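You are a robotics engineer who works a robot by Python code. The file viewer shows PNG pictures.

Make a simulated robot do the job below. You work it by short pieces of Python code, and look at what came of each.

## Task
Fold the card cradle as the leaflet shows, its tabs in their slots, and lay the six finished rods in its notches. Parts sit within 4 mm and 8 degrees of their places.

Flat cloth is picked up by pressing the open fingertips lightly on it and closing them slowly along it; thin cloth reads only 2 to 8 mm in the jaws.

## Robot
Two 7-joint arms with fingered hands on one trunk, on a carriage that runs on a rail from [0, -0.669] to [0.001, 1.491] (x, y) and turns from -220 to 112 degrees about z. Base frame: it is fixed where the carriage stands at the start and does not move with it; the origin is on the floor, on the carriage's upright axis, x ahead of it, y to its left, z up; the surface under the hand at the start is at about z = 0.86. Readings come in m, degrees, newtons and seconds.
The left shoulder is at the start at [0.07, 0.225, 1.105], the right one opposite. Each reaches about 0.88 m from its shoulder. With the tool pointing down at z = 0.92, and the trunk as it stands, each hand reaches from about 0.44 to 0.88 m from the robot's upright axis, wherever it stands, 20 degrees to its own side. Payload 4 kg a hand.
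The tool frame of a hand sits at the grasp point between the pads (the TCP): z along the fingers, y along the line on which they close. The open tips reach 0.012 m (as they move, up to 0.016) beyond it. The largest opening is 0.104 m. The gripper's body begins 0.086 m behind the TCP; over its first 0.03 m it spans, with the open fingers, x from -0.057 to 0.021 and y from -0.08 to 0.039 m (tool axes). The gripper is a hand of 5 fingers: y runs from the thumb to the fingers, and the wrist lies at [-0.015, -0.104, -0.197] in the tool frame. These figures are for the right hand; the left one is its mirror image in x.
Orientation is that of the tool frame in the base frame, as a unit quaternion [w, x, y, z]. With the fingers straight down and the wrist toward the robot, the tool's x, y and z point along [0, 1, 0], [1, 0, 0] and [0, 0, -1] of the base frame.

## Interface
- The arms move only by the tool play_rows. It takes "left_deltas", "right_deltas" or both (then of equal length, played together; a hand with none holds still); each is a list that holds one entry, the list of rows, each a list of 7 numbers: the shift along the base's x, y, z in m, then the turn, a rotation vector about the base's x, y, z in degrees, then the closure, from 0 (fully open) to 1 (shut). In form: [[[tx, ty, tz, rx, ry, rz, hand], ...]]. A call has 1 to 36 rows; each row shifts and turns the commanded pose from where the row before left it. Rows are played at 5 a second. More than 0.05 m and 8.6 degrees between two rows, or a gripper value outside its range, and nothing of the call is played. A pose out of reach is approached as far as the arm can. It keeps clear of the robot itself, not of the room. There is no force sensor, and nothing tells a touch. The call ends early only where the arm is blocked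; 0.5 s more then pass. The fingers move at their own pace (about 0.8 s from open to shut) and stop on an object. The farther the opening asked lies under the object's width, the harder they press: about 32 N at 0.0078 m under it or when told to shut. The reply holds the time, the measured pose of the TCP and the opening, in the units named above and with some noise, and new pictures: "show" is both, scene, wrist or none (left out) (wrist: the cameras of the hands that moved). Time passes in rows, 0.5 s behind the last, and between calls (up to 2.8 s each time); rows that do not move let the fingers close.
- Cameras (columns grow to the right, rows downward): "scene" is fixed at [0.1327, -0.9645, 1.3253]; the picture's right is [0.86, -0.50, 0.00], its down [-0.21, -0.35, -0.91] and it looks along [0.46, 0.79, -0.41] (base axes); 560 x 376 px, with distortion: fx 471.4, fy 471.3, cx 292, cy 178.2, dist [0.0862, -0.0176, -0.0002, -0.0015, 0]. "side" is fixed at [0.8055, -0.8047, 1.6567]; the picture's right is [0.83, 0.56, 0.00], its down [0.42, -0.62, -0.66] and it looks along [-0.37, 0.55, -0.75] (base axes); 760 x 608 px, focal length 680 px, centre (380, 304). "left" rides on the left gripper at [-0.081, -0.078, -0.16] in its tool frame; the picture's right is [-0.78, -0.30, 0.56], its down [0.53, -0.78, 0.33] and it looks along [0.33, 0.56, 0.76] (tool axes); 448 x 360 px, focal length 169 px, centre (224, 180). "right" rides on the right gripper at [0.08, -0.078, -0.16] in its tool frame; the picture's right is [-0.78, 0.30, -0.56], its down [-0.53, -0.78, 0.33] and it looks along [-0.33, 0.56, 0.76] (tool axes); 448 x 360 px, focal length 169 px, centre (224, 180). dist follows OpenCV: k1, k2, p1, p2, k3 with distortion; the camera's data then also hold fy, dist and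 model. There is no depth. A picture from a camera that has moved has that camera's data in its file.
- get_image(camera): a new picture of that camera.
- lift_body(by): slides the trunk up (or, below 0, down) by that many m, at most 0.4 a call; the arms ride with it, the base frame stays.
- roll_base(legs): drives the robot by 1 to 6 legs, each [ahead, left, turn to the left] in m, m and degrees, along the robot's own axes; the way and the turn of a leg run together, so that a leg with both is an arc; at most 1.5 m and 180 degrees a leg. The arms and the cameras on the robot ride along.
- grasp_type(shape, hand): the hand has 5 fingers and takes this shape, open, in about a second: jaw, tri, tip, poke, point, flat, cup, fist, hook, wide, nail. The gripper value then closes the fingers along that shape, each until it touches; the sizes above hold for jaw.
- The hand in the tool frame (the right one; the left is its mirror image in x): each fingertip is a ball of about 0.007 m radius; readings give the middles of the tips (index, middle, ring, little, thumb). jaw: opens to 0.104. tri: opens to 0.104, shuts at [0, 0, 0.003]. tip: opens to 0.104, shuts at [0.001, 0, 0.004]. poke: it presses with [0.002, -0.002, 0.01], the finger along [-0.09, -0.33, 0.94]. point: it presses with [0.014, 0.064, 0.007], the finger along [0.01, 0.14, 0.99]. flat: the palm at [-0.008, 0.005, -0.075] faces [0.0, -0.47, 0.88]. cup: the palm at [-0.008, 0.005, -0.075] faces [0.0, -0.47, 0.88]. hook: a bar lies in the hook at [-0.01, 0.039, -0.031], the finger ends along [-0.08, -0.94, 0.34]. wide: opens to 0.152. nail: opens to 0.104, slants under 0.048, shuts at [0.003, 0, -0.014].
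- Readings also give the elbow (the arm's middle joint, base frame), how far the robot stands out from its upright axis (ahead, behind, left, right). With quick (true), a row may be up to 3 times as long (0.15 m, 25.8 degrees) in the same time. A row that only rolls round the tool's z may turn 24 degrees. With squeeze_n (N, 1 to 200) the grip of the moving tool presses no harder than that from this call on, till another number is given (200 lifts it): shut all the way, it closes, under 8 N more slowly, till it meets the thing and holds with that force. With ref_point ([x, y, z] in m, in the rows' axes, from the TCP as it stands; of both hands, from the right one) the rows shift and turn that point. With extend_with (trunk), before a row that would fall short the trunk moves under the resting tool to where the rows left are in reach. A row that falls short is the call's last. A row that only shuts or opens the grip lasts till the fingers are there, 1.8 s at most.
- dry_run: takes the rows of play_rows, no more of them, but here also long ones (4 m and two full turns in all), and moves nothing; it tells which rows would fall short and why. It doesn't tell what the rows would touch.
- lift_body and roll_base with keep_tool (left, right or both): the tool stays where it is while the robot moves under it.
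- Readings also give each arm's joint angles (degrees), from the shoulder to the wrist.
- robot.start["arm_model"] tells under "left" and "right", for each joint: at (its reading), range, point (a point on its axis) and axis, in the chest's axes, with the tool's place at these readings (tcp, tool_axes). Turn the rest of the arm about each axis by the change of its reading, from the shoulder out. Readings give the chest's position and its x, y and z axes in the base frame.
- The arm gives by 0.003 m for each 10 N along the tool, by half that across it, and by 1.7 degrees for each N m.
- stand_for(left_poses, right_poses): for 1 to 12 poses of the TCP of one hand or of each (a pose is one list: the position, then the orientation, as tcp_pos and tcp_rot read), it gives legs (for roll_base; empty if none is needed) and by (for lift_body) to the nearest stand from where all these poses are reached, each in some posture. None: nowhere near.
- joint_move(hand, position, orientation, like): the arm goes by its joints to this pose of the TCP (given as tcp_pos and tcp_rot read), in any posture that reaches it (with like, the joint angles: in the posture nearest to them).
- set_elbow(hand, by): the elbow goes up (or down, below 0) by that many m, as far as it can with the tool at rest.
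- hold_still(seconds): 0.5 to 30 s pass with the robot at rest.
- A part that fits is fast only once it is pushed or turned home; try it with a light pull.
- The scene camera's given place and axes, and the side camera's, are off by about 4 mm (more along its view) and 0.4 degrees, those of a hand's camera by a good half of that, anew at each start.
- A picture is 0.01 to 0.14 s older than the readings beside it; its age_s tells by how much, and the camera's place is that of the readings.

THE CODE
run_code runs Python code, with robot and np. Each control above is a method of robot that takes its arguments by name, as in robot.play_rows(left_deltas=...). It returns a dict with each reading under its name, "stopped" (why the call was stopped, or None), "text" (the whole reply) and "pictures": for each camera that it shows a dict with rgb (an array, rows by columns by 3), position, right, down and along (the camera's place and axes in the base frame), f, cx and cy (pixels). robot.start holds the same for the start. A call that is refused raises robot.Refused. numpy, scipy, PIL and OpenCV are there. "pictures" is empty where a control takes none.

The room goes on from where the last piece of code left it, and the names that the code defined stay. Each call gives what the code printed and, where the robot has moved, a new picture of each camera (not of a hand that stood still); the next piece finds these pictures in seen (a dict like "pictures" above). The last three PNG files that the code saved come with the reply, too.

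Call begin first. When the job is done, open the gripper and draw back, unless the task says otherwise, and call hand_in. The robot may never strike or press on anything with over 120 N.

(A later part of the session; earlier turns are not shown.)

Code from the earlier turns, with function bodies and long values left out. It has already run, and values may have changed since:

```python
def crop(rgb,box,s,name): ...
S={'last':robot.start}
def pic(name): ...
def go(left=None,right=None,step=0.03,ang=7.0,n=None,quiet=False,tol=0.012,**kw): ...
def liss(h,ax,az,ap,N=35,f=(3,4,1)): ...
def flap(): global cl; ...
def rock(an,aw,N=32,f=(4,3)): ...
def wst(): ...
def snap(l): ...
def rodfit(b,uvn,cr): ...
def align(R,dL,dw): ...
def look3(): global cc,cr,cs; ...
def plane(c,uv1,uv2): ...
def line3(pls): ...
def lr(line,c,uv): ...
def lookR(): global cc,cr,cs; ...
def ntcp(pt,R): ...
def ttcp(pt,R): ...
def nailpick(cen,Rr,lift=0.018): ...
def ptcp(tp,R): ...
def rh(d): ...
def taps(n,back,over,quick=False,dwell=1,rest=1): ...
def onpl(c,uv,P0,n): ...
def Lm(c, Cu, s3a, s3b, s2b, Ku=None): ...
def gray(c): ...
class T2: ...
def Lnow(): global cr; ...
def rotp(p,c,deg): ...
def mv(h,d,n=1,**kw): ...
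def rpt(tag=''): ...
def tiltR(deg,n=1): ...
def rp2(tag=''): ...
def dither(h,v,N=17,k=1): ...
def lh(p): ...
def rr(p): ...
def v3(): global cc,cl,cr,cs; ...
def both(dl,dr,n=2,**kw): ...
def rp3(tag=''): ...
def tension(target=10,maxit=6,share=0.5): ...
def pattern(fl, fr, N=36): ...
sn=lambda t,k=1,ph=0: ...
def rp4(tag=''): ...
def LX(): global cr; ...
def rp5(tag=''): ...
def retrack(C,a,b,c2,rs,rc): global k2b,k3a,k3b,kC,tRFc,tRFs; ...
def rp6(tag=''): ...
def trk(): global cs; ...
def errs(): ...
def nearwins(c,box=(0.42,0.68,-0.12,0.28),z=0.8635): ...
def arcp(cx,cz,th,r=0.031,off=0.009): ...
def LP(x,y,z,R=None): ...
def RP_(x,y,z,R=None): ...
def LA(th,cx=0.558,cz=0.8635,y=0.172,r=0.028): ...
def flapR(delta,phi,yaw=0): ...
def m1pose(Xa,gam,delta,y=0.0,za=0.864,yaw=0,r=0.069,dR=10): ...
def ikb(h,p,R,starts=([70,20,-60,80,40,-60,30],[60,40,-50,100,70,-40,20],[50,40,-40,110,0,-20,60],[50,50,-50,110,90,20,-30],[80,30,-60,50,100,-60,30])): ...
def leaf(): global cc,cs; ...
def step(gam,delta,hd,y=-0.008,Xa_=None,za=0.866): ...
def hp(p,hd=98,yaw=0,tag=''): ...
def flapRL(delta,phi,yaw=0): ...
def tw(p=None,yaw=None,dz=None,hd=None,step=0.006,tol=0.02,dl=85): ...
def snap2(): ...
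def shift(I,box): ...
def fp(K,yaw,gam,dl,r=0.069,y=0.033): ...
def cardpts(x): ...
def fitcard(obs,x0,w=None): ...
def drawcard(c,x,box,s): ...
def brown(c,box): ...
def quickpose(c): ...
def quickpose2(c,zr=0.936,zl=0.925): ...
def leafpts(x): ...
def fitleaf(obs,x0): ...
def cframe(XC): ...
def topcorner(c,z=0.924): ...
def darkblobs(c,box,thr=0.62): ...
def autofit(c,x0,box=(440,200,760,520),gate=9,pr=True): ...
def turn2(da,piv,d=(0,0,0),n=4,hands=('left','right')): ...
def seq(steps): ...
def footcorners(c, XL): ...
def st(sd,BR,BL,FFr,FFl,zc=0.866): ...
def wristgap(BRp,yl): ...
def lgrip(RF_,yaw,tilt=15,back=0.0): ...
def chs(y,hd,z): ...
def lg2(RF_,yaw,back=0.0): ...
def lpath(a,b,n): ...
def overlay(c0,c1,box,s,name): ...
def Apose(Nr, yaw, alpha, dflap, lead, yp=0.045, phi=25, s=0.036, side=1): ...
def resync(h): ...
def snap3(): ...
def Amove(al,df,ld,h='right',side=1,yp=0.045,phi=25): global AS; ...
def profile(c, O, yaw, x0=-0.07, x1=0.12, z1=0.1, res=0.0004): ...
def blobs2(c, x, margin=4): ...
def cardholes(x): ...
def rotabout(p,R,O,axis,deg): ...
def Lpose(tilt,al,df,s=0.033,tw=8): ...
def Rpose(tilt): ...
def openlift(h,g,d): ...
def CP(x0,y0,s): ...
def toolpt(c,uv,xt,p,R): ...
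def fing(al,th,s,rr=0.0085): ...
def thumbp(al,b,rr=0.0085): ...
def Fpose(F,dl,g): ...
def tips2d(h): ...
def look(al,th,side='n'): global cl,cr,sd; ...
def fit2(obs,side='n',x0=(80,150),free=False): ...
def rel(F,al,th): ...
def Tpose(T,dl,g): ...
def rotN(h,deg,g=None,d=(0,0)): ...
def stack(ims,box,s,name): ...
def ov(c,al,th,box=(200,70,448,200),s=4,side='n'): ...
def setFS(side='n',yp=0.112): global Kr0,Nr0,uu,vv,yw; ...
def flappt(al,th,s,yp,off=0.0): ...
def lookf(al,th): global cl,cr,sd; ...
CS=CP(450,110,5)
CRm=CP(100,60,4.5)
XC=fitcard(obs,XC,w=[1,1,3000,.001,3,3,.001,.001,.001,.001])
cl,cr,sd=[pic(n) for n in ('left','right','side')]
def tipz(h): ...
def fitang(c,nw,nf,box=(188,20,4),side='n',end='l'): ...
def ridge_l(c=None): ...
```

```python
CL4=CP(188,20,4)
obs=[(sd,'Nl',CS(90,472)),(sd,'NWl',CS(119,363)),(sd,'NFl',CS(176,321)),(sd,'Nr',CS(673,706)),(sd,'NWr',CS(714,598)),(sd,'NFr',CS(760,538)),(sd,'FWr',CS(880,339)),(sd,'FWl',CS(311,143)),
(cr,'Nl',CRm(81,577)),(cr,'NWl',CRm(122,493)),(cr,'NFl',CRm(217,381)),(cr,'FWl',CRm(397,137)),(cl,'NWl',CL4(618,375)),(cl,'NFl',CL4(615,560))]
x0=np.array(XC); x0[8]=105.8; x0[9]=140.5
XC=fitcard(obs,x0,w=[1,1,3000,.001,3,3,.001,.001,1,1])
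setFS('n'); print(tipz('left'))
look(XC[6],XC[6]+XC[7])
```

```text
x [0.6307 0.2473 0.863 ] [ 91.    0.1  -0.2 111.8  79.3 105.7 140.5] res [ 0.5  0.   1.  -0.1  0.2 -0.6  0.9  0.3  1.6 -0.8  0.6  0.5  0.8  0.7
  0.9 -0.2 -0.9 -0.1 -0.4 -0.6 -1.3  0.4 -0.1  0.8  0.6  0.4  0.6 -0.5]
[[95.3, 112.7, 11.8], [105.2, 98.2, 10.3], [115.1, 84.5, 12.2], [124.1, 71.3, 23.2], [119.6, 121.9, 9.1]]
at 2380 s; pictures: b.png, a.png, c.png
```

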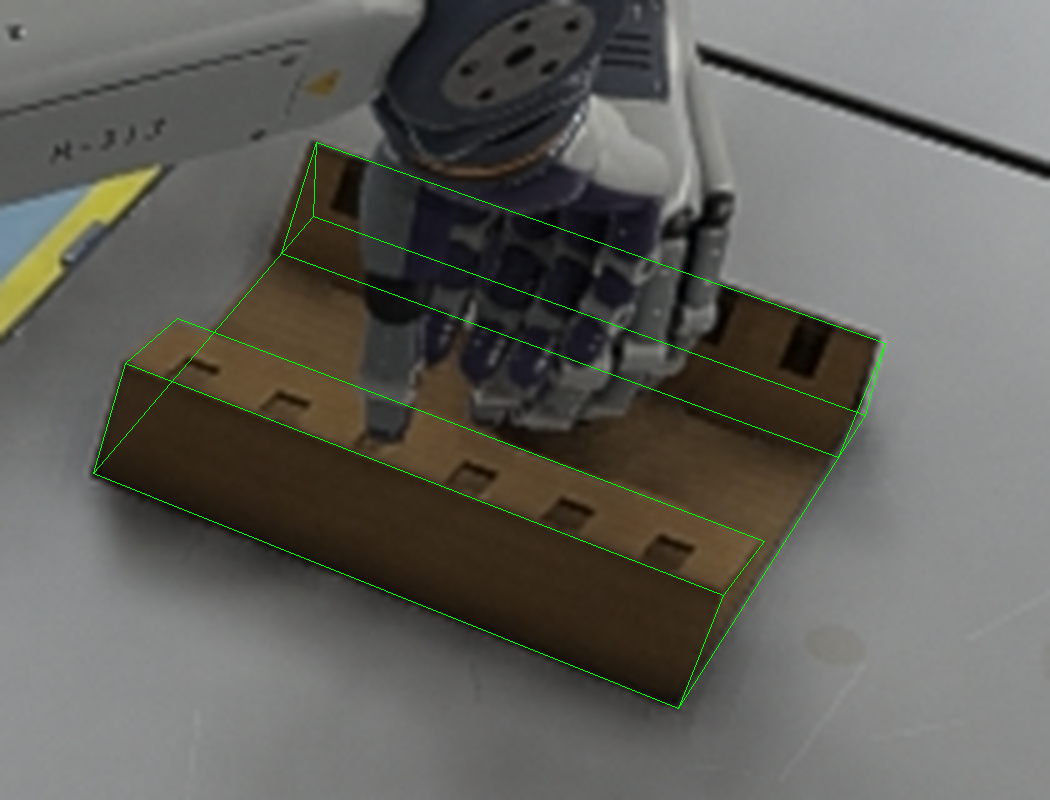

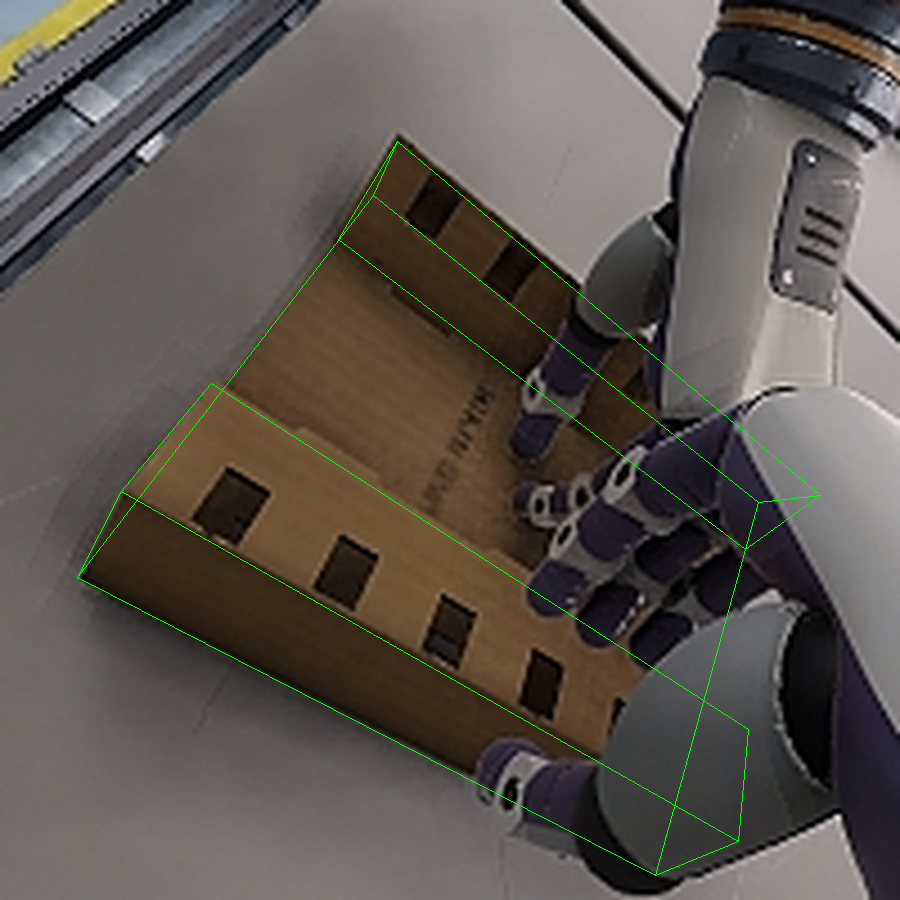

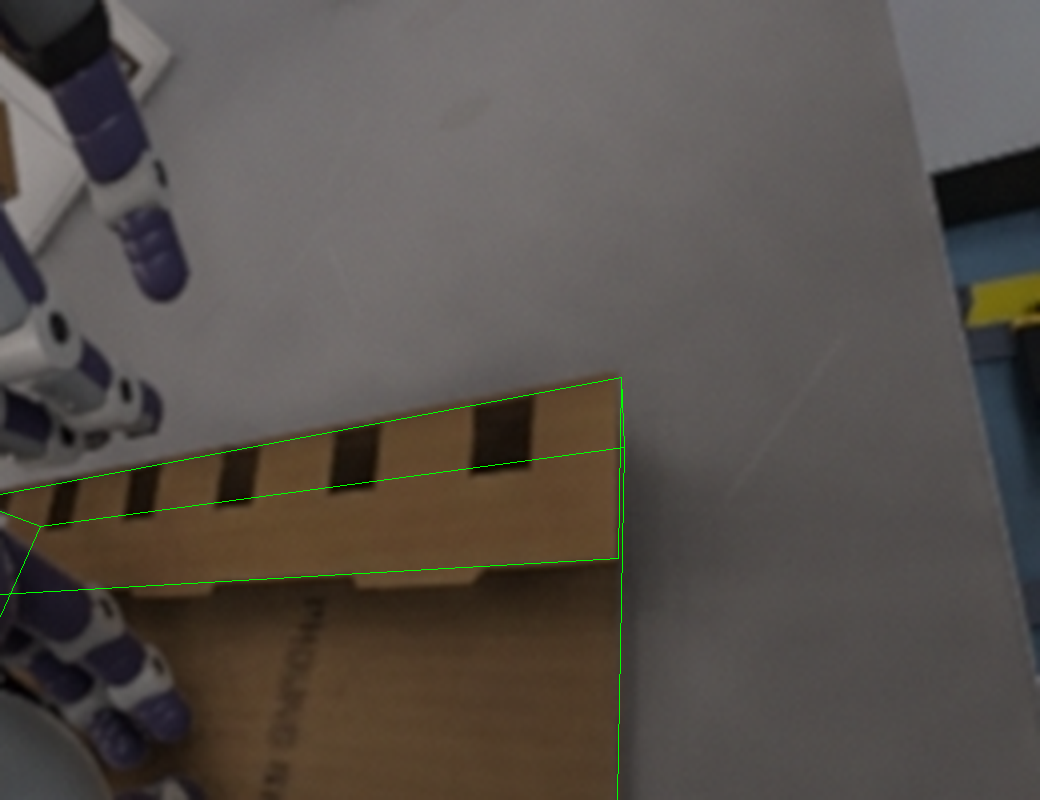

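```python
mv('left',[0,0,0.012],n=2); mv('left',[0,0.0055,0],n=1); mv('left',[0,0,-0.008],n=2); mv('left',[0,0,-0.0045],n=2); print(tipz('left'),errs())
go(right=Fpose((0.050,0.052),98,0.68),quiet=True,tol=0.02); print(tips2d('right'),errs())
for al,th,s in [(111,194,.035),(111,204,.035),(110,214,.034),(107,224,.033),(103,230,.032)]:
    F=fing(al,th,s); go(right=Fpose(F,100,0.68),n=2,quiet=True,tol=0.02); print(al,th,np.round(F*1000,1),tips2d('right')[:2],errs(),ridge_l())
look(103,230)
```

```text
[[101.8, 111.7, 10.9], [111.7, 97.2, 9.4], [121.5, 83.5, 11.3], [130.5, 70.2, 22.3], [124.6, 119.3, 8.6]] [array([-0.7,  1.2,  5.9]), array([-2.1,  3.4,  1.4])]
[[50.6, 53.6], [50.9, 53.1], [52.9, 57.2], [55.0, 68.0], [3.6, 60.5]] [array([-1. ,  0.7,  6.2]), array([-2.3,  2. ,  2.7])]
111 194 [51.1 39. ] [[52.0, 41.6], [50.2, 42.4]] [array([-2.5,  1.1,  6.7]), array([-1.2,  2.3,  3.6])] 109.2
111 204 [50.5 32.7] [[50.5, 36.7], [49.4, 36.5]] [array([-2.5,  1.2,  6.8]), array([0.8, 1.3, 4.9])] 109.2
110 214 [47.3 27.5] [[47.8, 30.1], [48.7, 29.0]] [array([-2.5,  0.6,  7. ]), array([-0.3,  1.8,  3.6])] 110.1
107 224 [41.9 23.4] [[43.0, 24.1], [43.9, 22.9]] [array([-1.7,  0.1,  7.5]), array([-1.1,  2.4,  1.7])] 112.1
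103 230 [36.5 21.9] [[38.8, 23.0], [39.9, 21.8]] [array([-0.1, -0.8,  8.4]), array([-1.2,  3.7,  2.2])] 111.1
at 2388 s; pictures: scene, right, left, side, b.png, a.png, c.png
```

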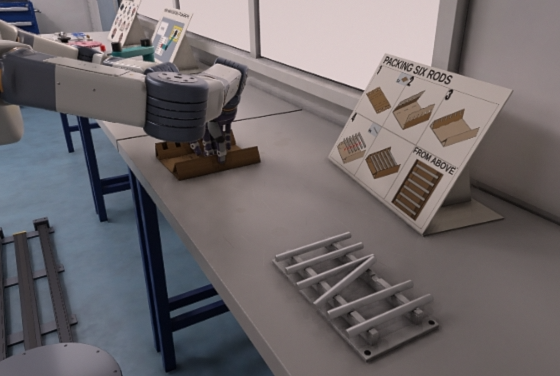

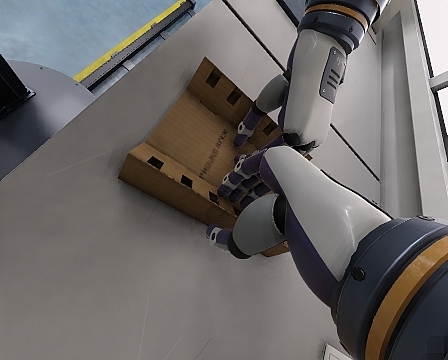

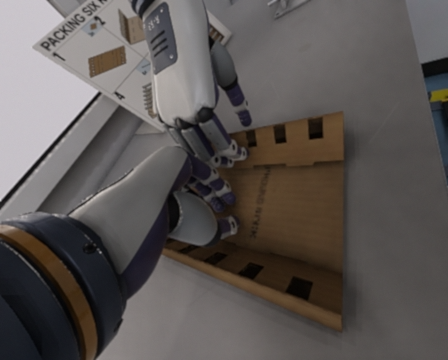

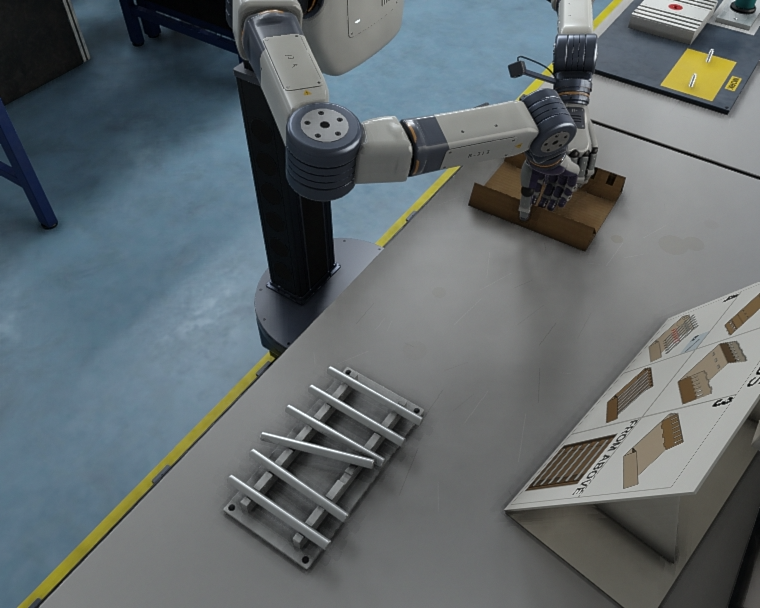

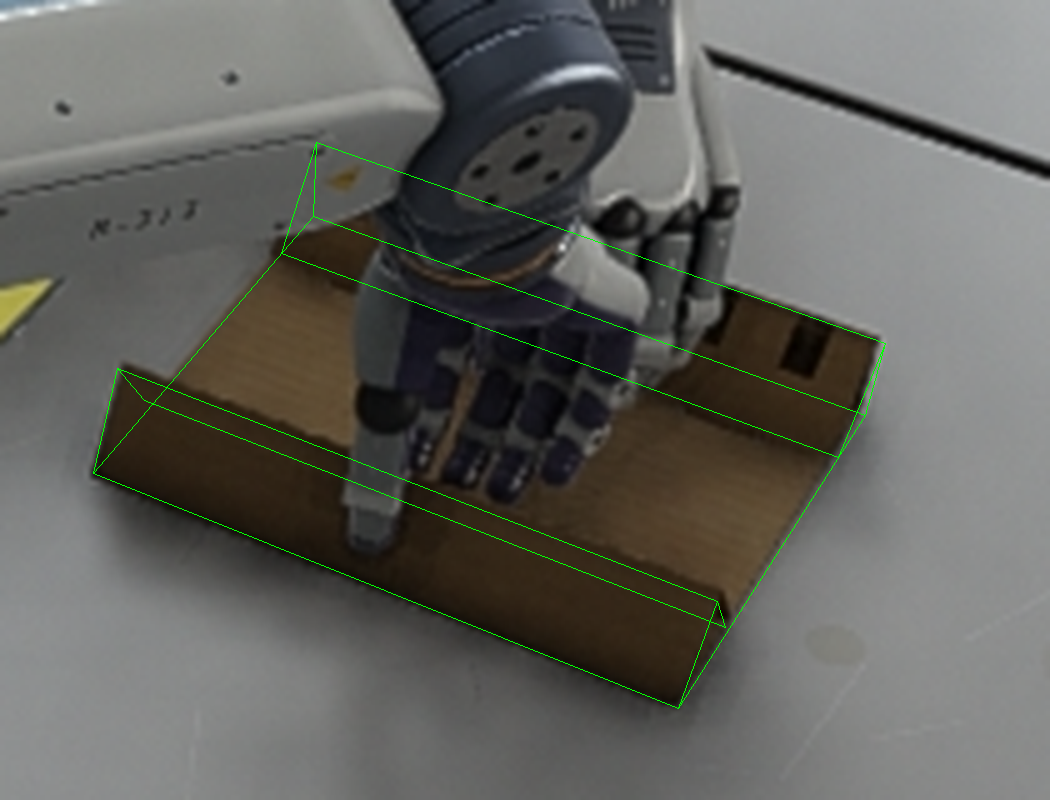

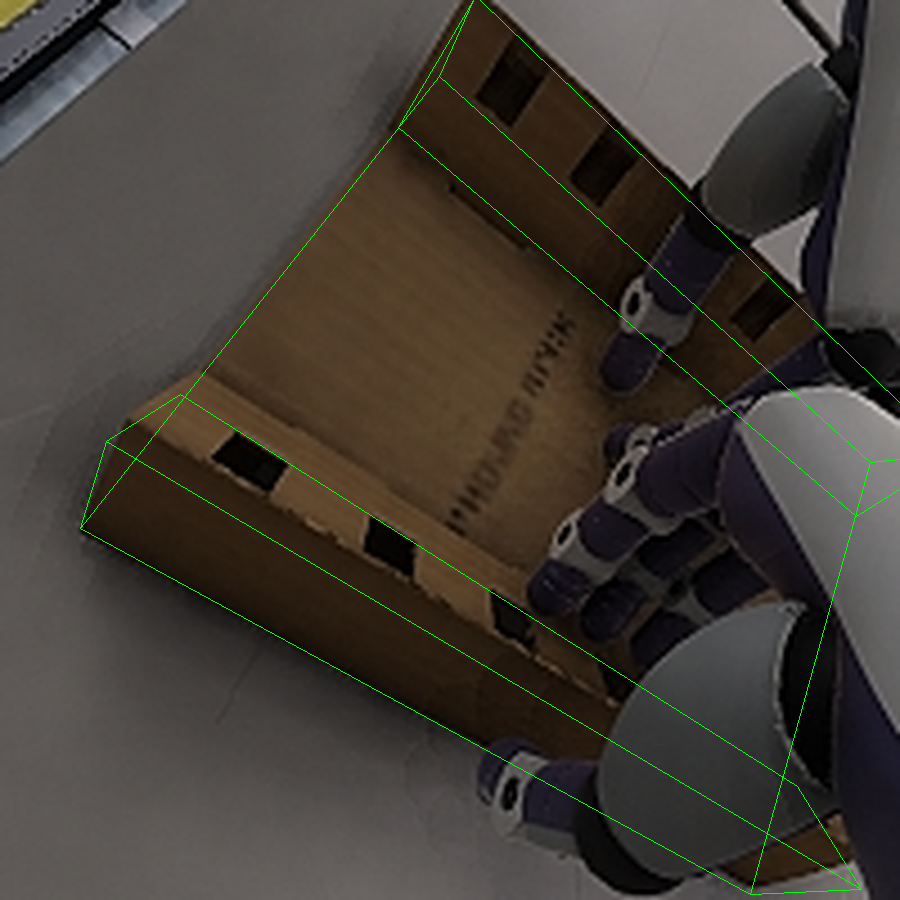

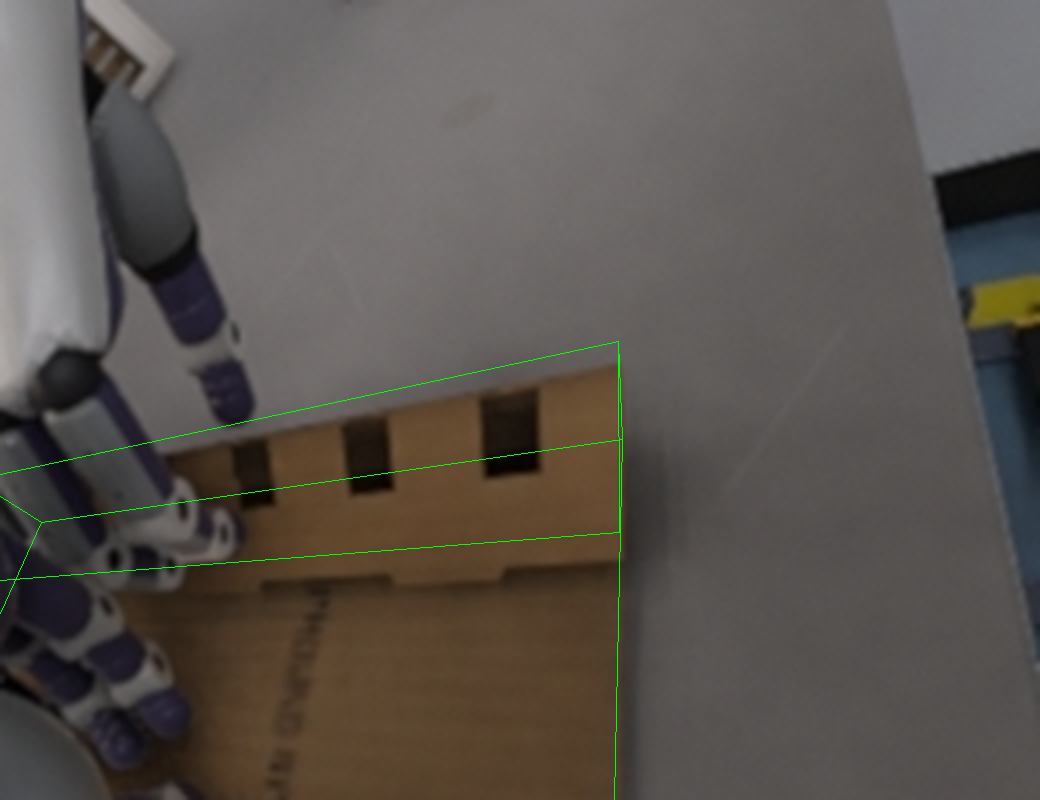

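```python
for F in [(0.034,0.0235),(0.031,0.0235),(0.0285,0.023)]:
    go(right=Fpose(F,100,0.68),n=2,quiet=True,tol=0.02); print(F,tips2d('right')[:2],errs(),ridge_l())
look(103,235)
crop(cl['rgb'],(240,95,360,185),9,'c.png')
```

```text
(0.034, 0.0235) [[36.0, 23.8], [36.6, 22.5]] [array([-0.2, -0.6,  8.3]), array([-0.9,  3.4,  1.6])] 104.7
(0.031, 0.0235) [[33.7, 25.3], [34.3, 24.0]] [array([-0.4, -0.4,  8.7]), array([-2. ,  4.1,  3.1])] 100.6
(0.0285, 0.023) [[31.3, 25.3], [30.0, 24.8]] [array([-1.4, -2.1,  6.9]), array([-0.3,  4.2,  3.5])] 98.7
at 2391 s; pictures: scene, right, side, b.png, a.png, c.png
```

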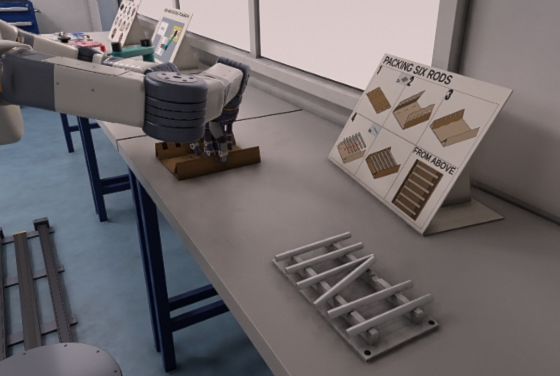

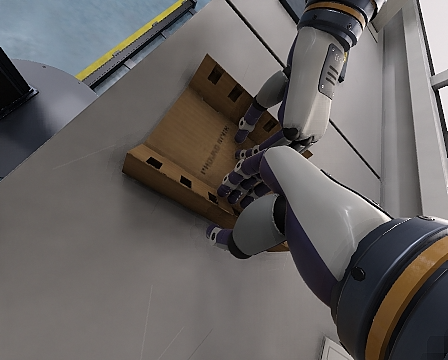

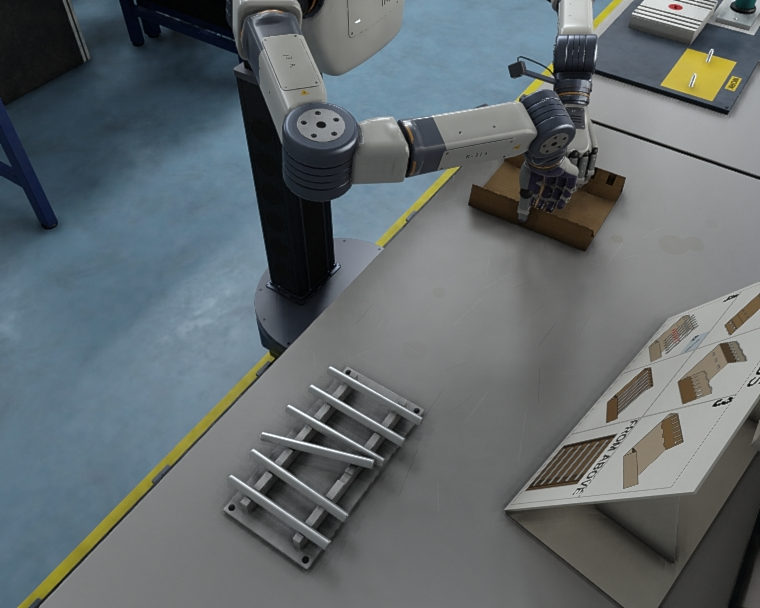

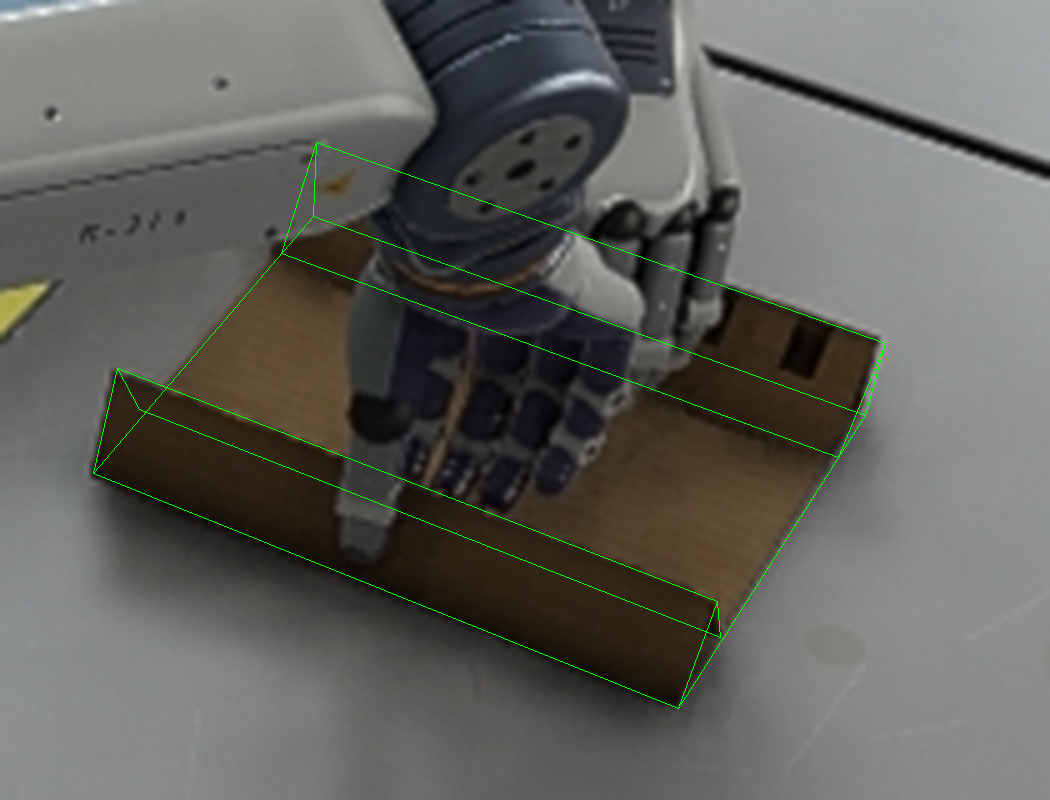

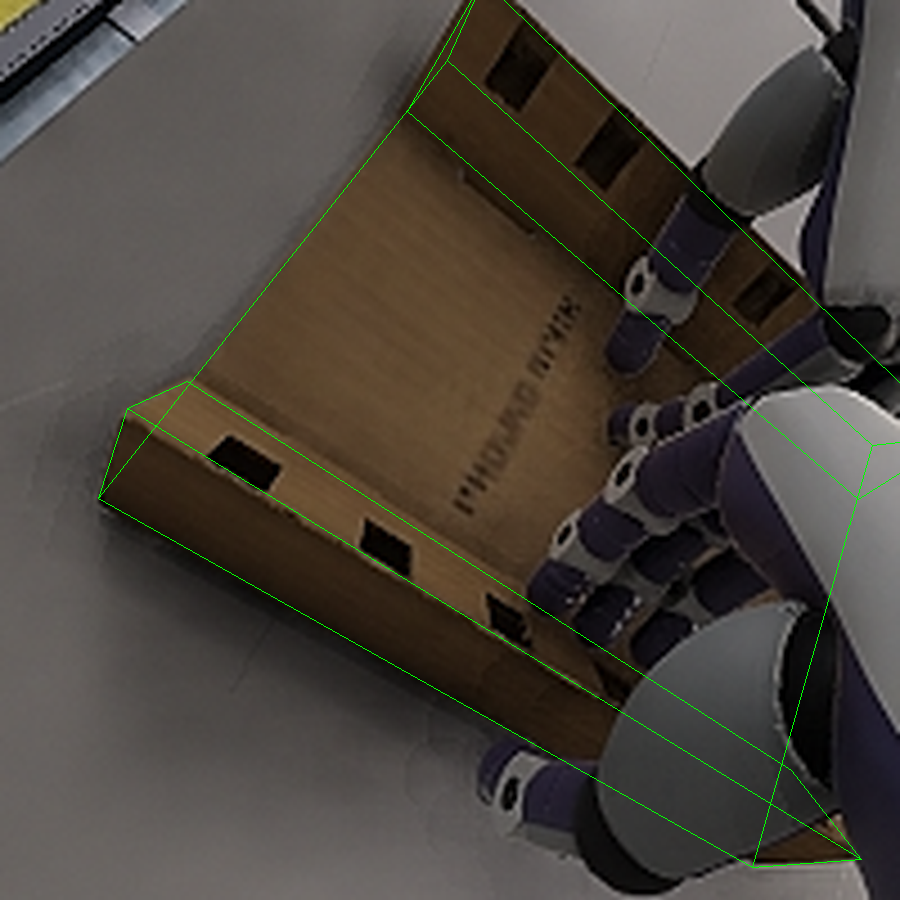

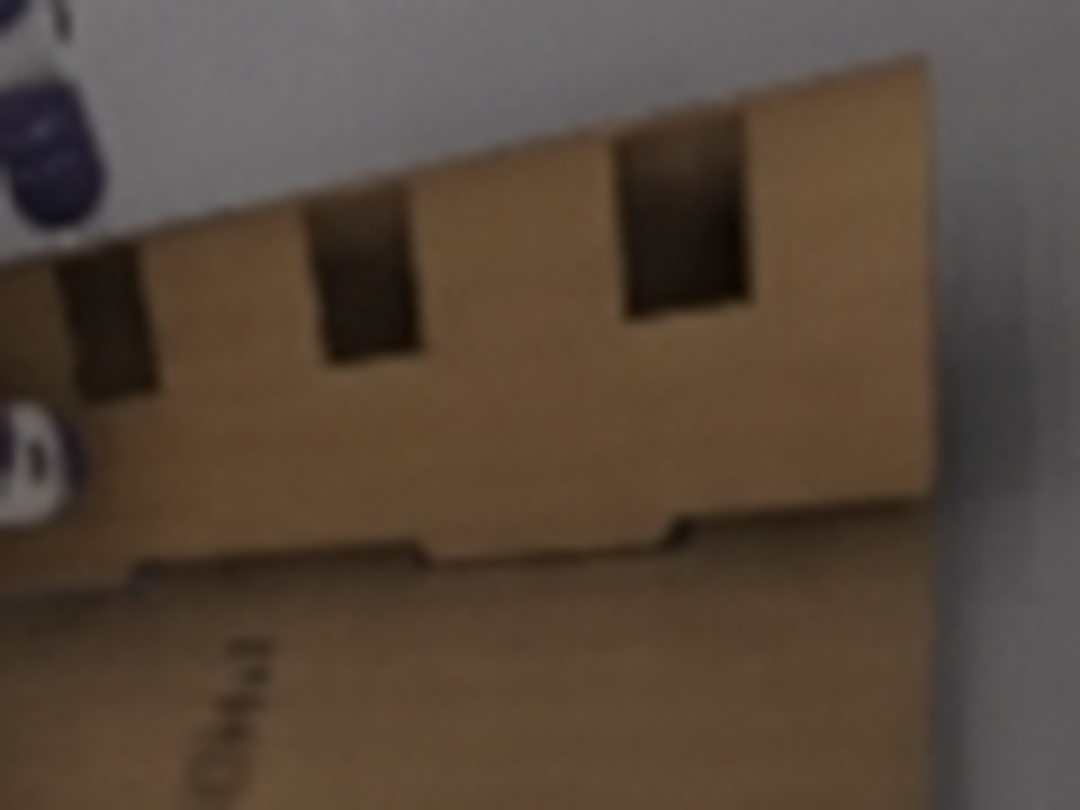

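```python
ims=[]
for F,dl,g in [((0.027,0.0215),103,0.72),((0.0265,0.0195),106,0.76),((0.0265,0.0185),109,0.80)]:
    go(right=Fpose(F,dl,g),n=2,quiet=True,tol=0.02); cl=pic('left'); ims.append(cl['rgb']); print(F,tips2d('right'),errs(),ridge_l(cl),S['last']['right_gripper_width'])
look(103,238)
stack(ims,(250,95,360,170),6,'c.png')
```

```text
(0.027, 0.0215) [[29.3, 22.7], [29.8, 22.2], [31.1, 26.5], [34.7, 37.5], [-13.6, 33.4]] [array([-1.7, -1.8,  7.3]), array([-1.1,  3.4,  2.8])] 100.2 0.0298
(0.0265, 0.0195) [[30.6, 23.3], [32.8, 21.8], [28.5, 26.2], [34.5, 37.6], [-1.9, 33.6]] [array([-1.9, -1.7,  7.2]), array([-2. ,  4.9,  4. ])] 100.2 0.0267
(0.0265, 0.0185) [[30.3, 21.6], [31.7, 20.8], [29.0, 25.5], [35.6, 36.6], [-0.8, 33.6]] [array([-1.7, -0.3,  6.8]), array([-2.7,  3.3,  4.8])] 100.7 0.0256
at 2394 s; pictures: scene, right, side, b.png, a.png, c.png
```

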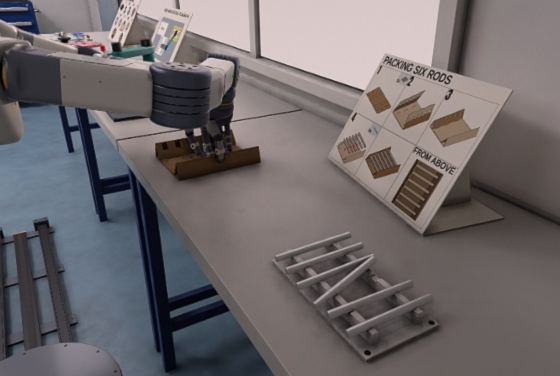

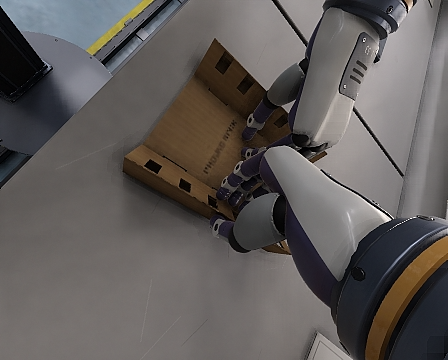

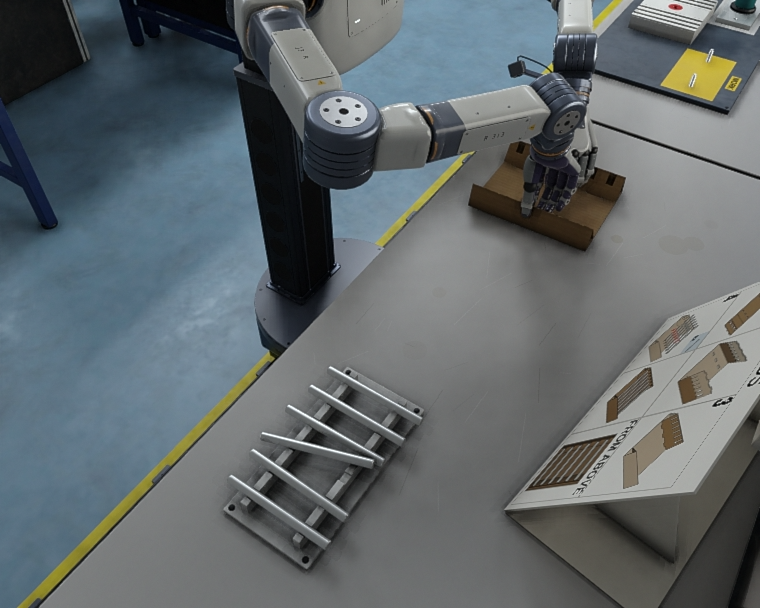

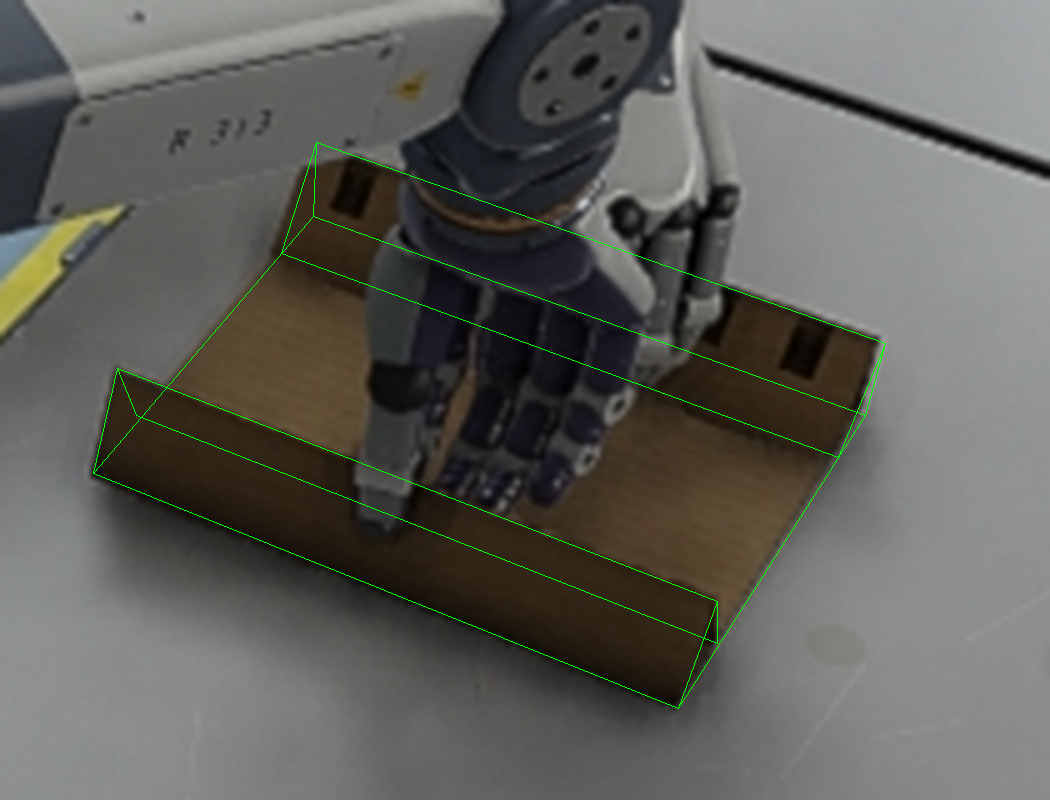

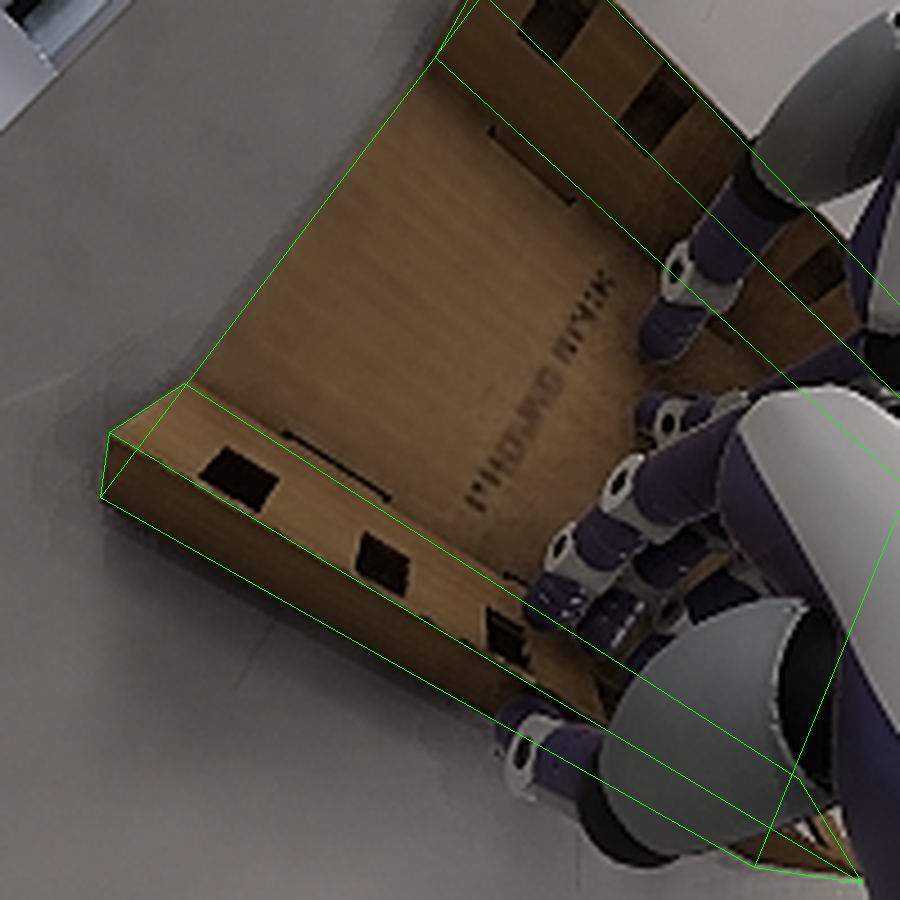

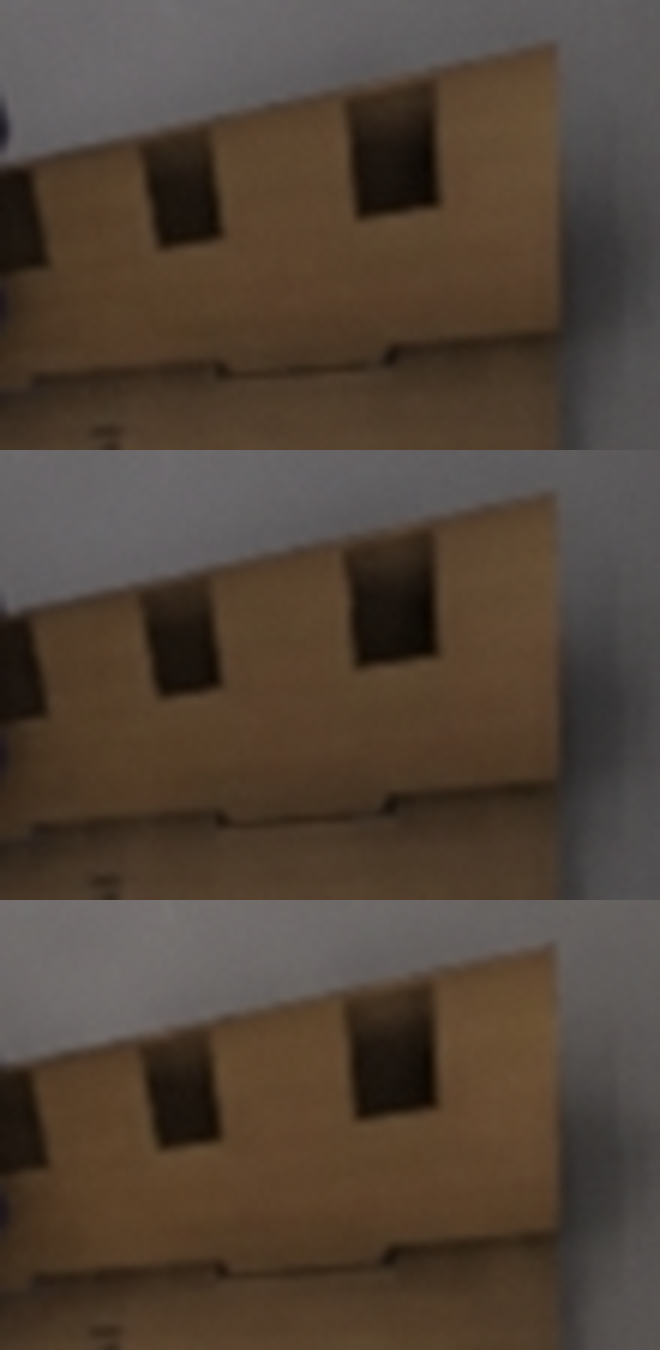

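```python
ims=[]
for d,g in [((0.003,-0.0015),0.82),((0.003,-0.0015),None),((0.002,-0.0015),None)]:
    rotN('right',0,g=g,d=d); cl=pic('left'); ims.append(cl['rgb']); print(ridge_l(cl))
look(107,242)
stack(ims,(250,95,360,170),6,'c.png')
```

```text
[[30.3, 20.6], [33.3, 19.1], [29.7, 24.1], [35.8, 34.1], [0.4, 32.1]] [array([-1.6, -0.6,  6.6]), array([-2.1,  1.9,  4.7])] 0.0252
100.5
[[30.8, 20.0], [34.0, 19.0], [30.0, 24.7], [37.0, 33.8], [2.3, 30.6]] [array([-1.8, -1.7,  8.5]), array([-1.6,  0.9,  4.7])] 0.0227
102.2
[[29.3, 19.3], [32.5, 18.2], [29.9, 24.4], [36.9, 33.6], [1.5, 31.2]] [array([-1.7,  0.1,  7.6]), array([-0.8, -1.1,  6. ])] 0.0217
102.5
at 2396 s; pictures: scene, right, side, b.png, a.png, c.png
```

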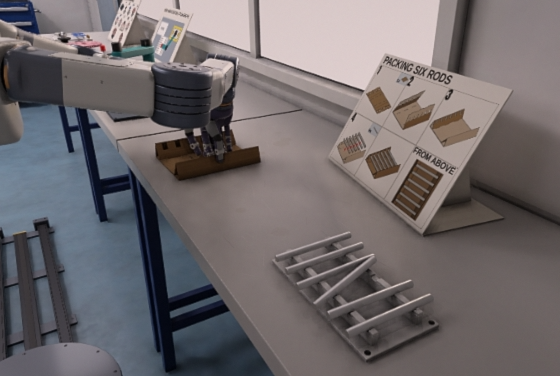

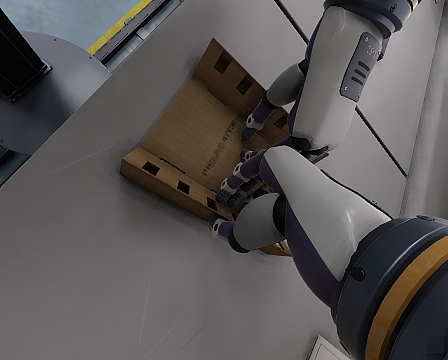

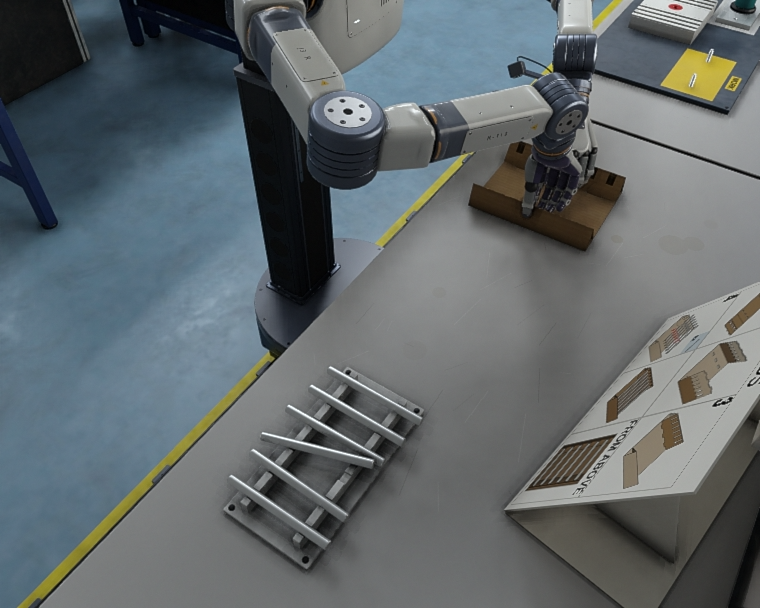

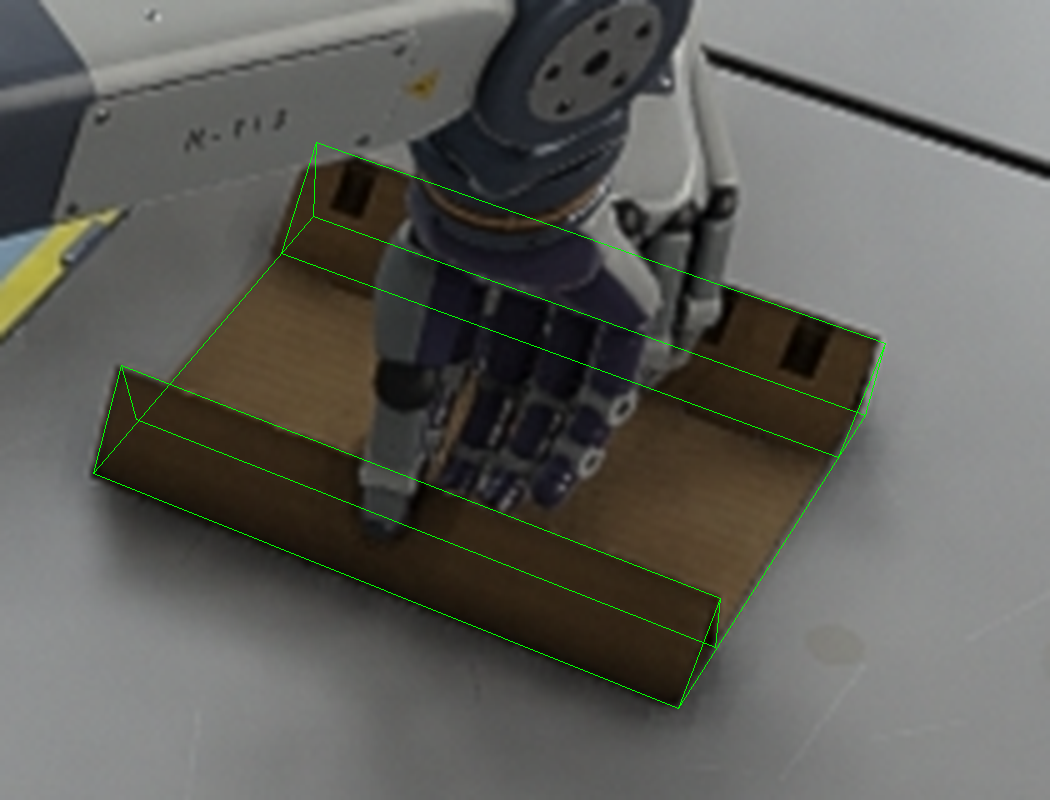

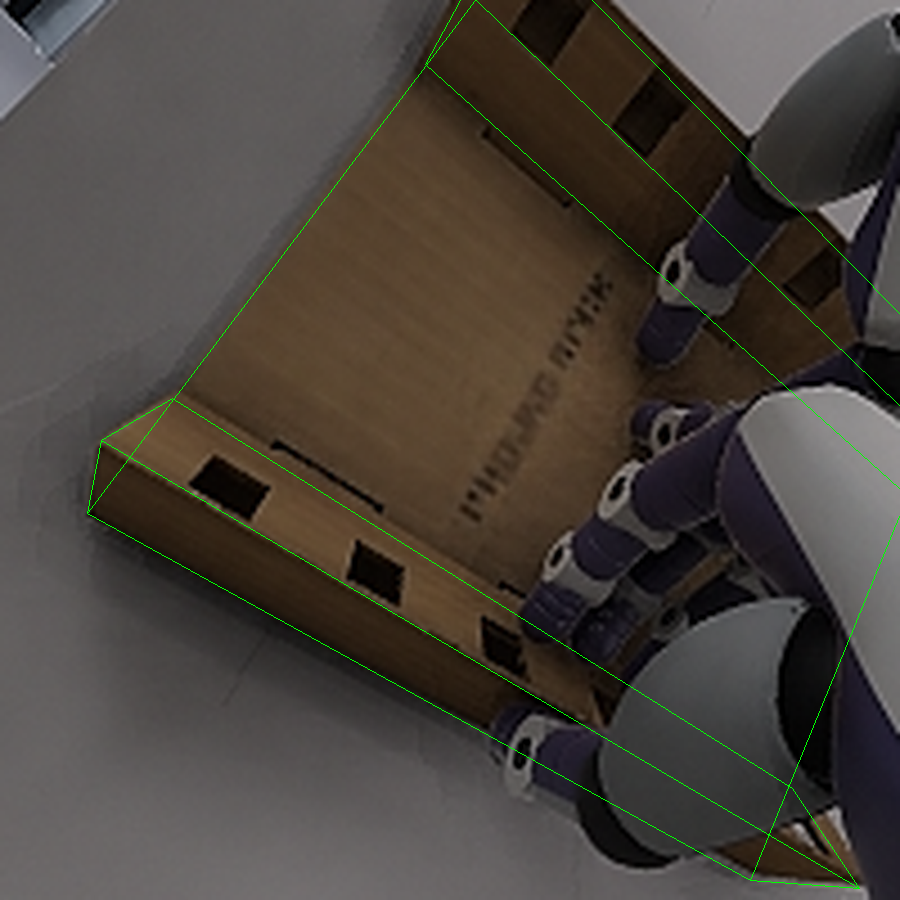

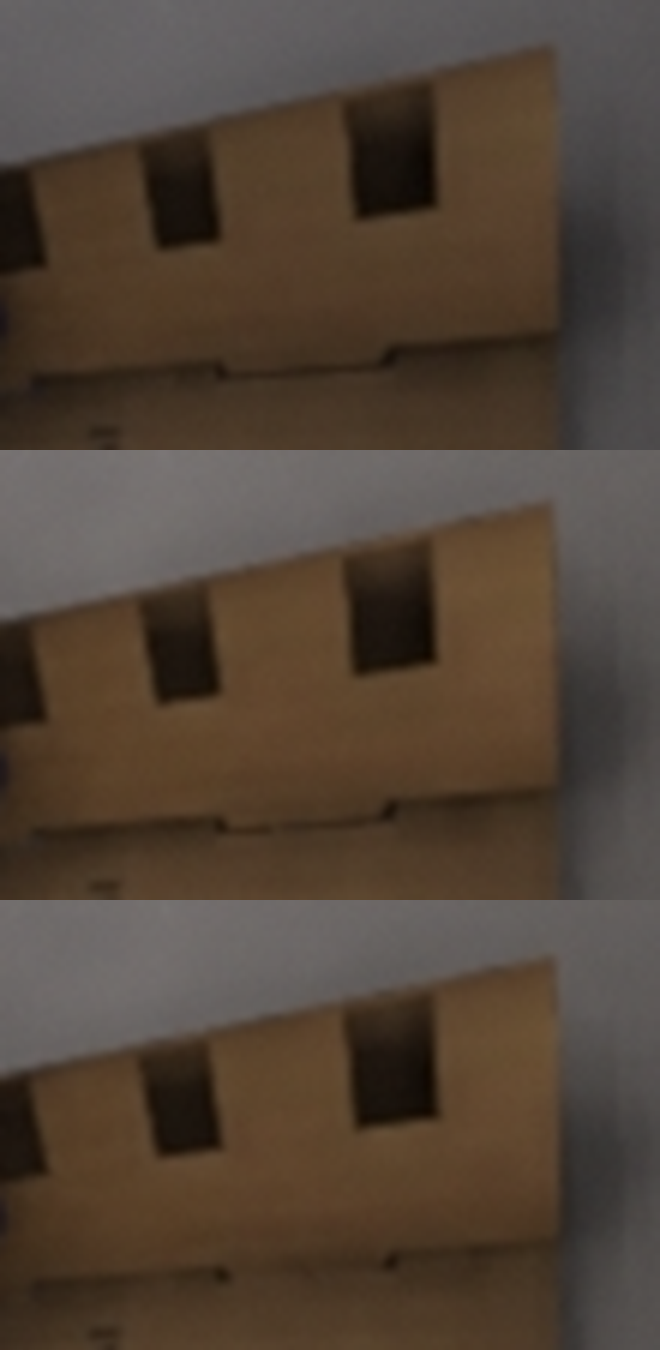

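```python
ims=[]
for d,g in [((0.0015,-0.0015),None),((0.001,-0.0015),None)]:
    rotN('right',0,g=g,d=d); cl=pic('left'); ims.append(cl['rgb']); print(ridge_l(cl))
S['last']=robot.hold_still(seconds=30); cl=pic('left'); ims.append(cl['rgb']); print(ridge_l(cl),errs(),tips2d('right'))
look(107,242)
stack(ims,(250,95,360,170),6,'c.png')
```

```text
[[30.9, 20.2], [34.1, 19.1], [31.2, 26.3], [38.7, 34.5], [2.8, 32.4]] [array([-1.8,  0.3,  7.7]), array([-1.3, -1. ,  8.4])] 0.0215
102.5
[[31.9, 20.0], [31.9, 17.1], [31.3, 24.2], [38.8, 32.4], [1.5, 29.1]] [array([-1.8,  0.4,  8. ]), array([-1.6, -1.9,  7.8])] 0.0224
102.7
102.7 [array([-1.6,  0.6,  7.9]), array([-1.3, -0.5,  5.5])] [[34.3, 16.0], [35.4, 15.5], [32.0, 19.6], [40.1, 30.3], [1.7, 26.4]]
at 2428 s; pictures: scene, side, b.png, a.png, c.png
```

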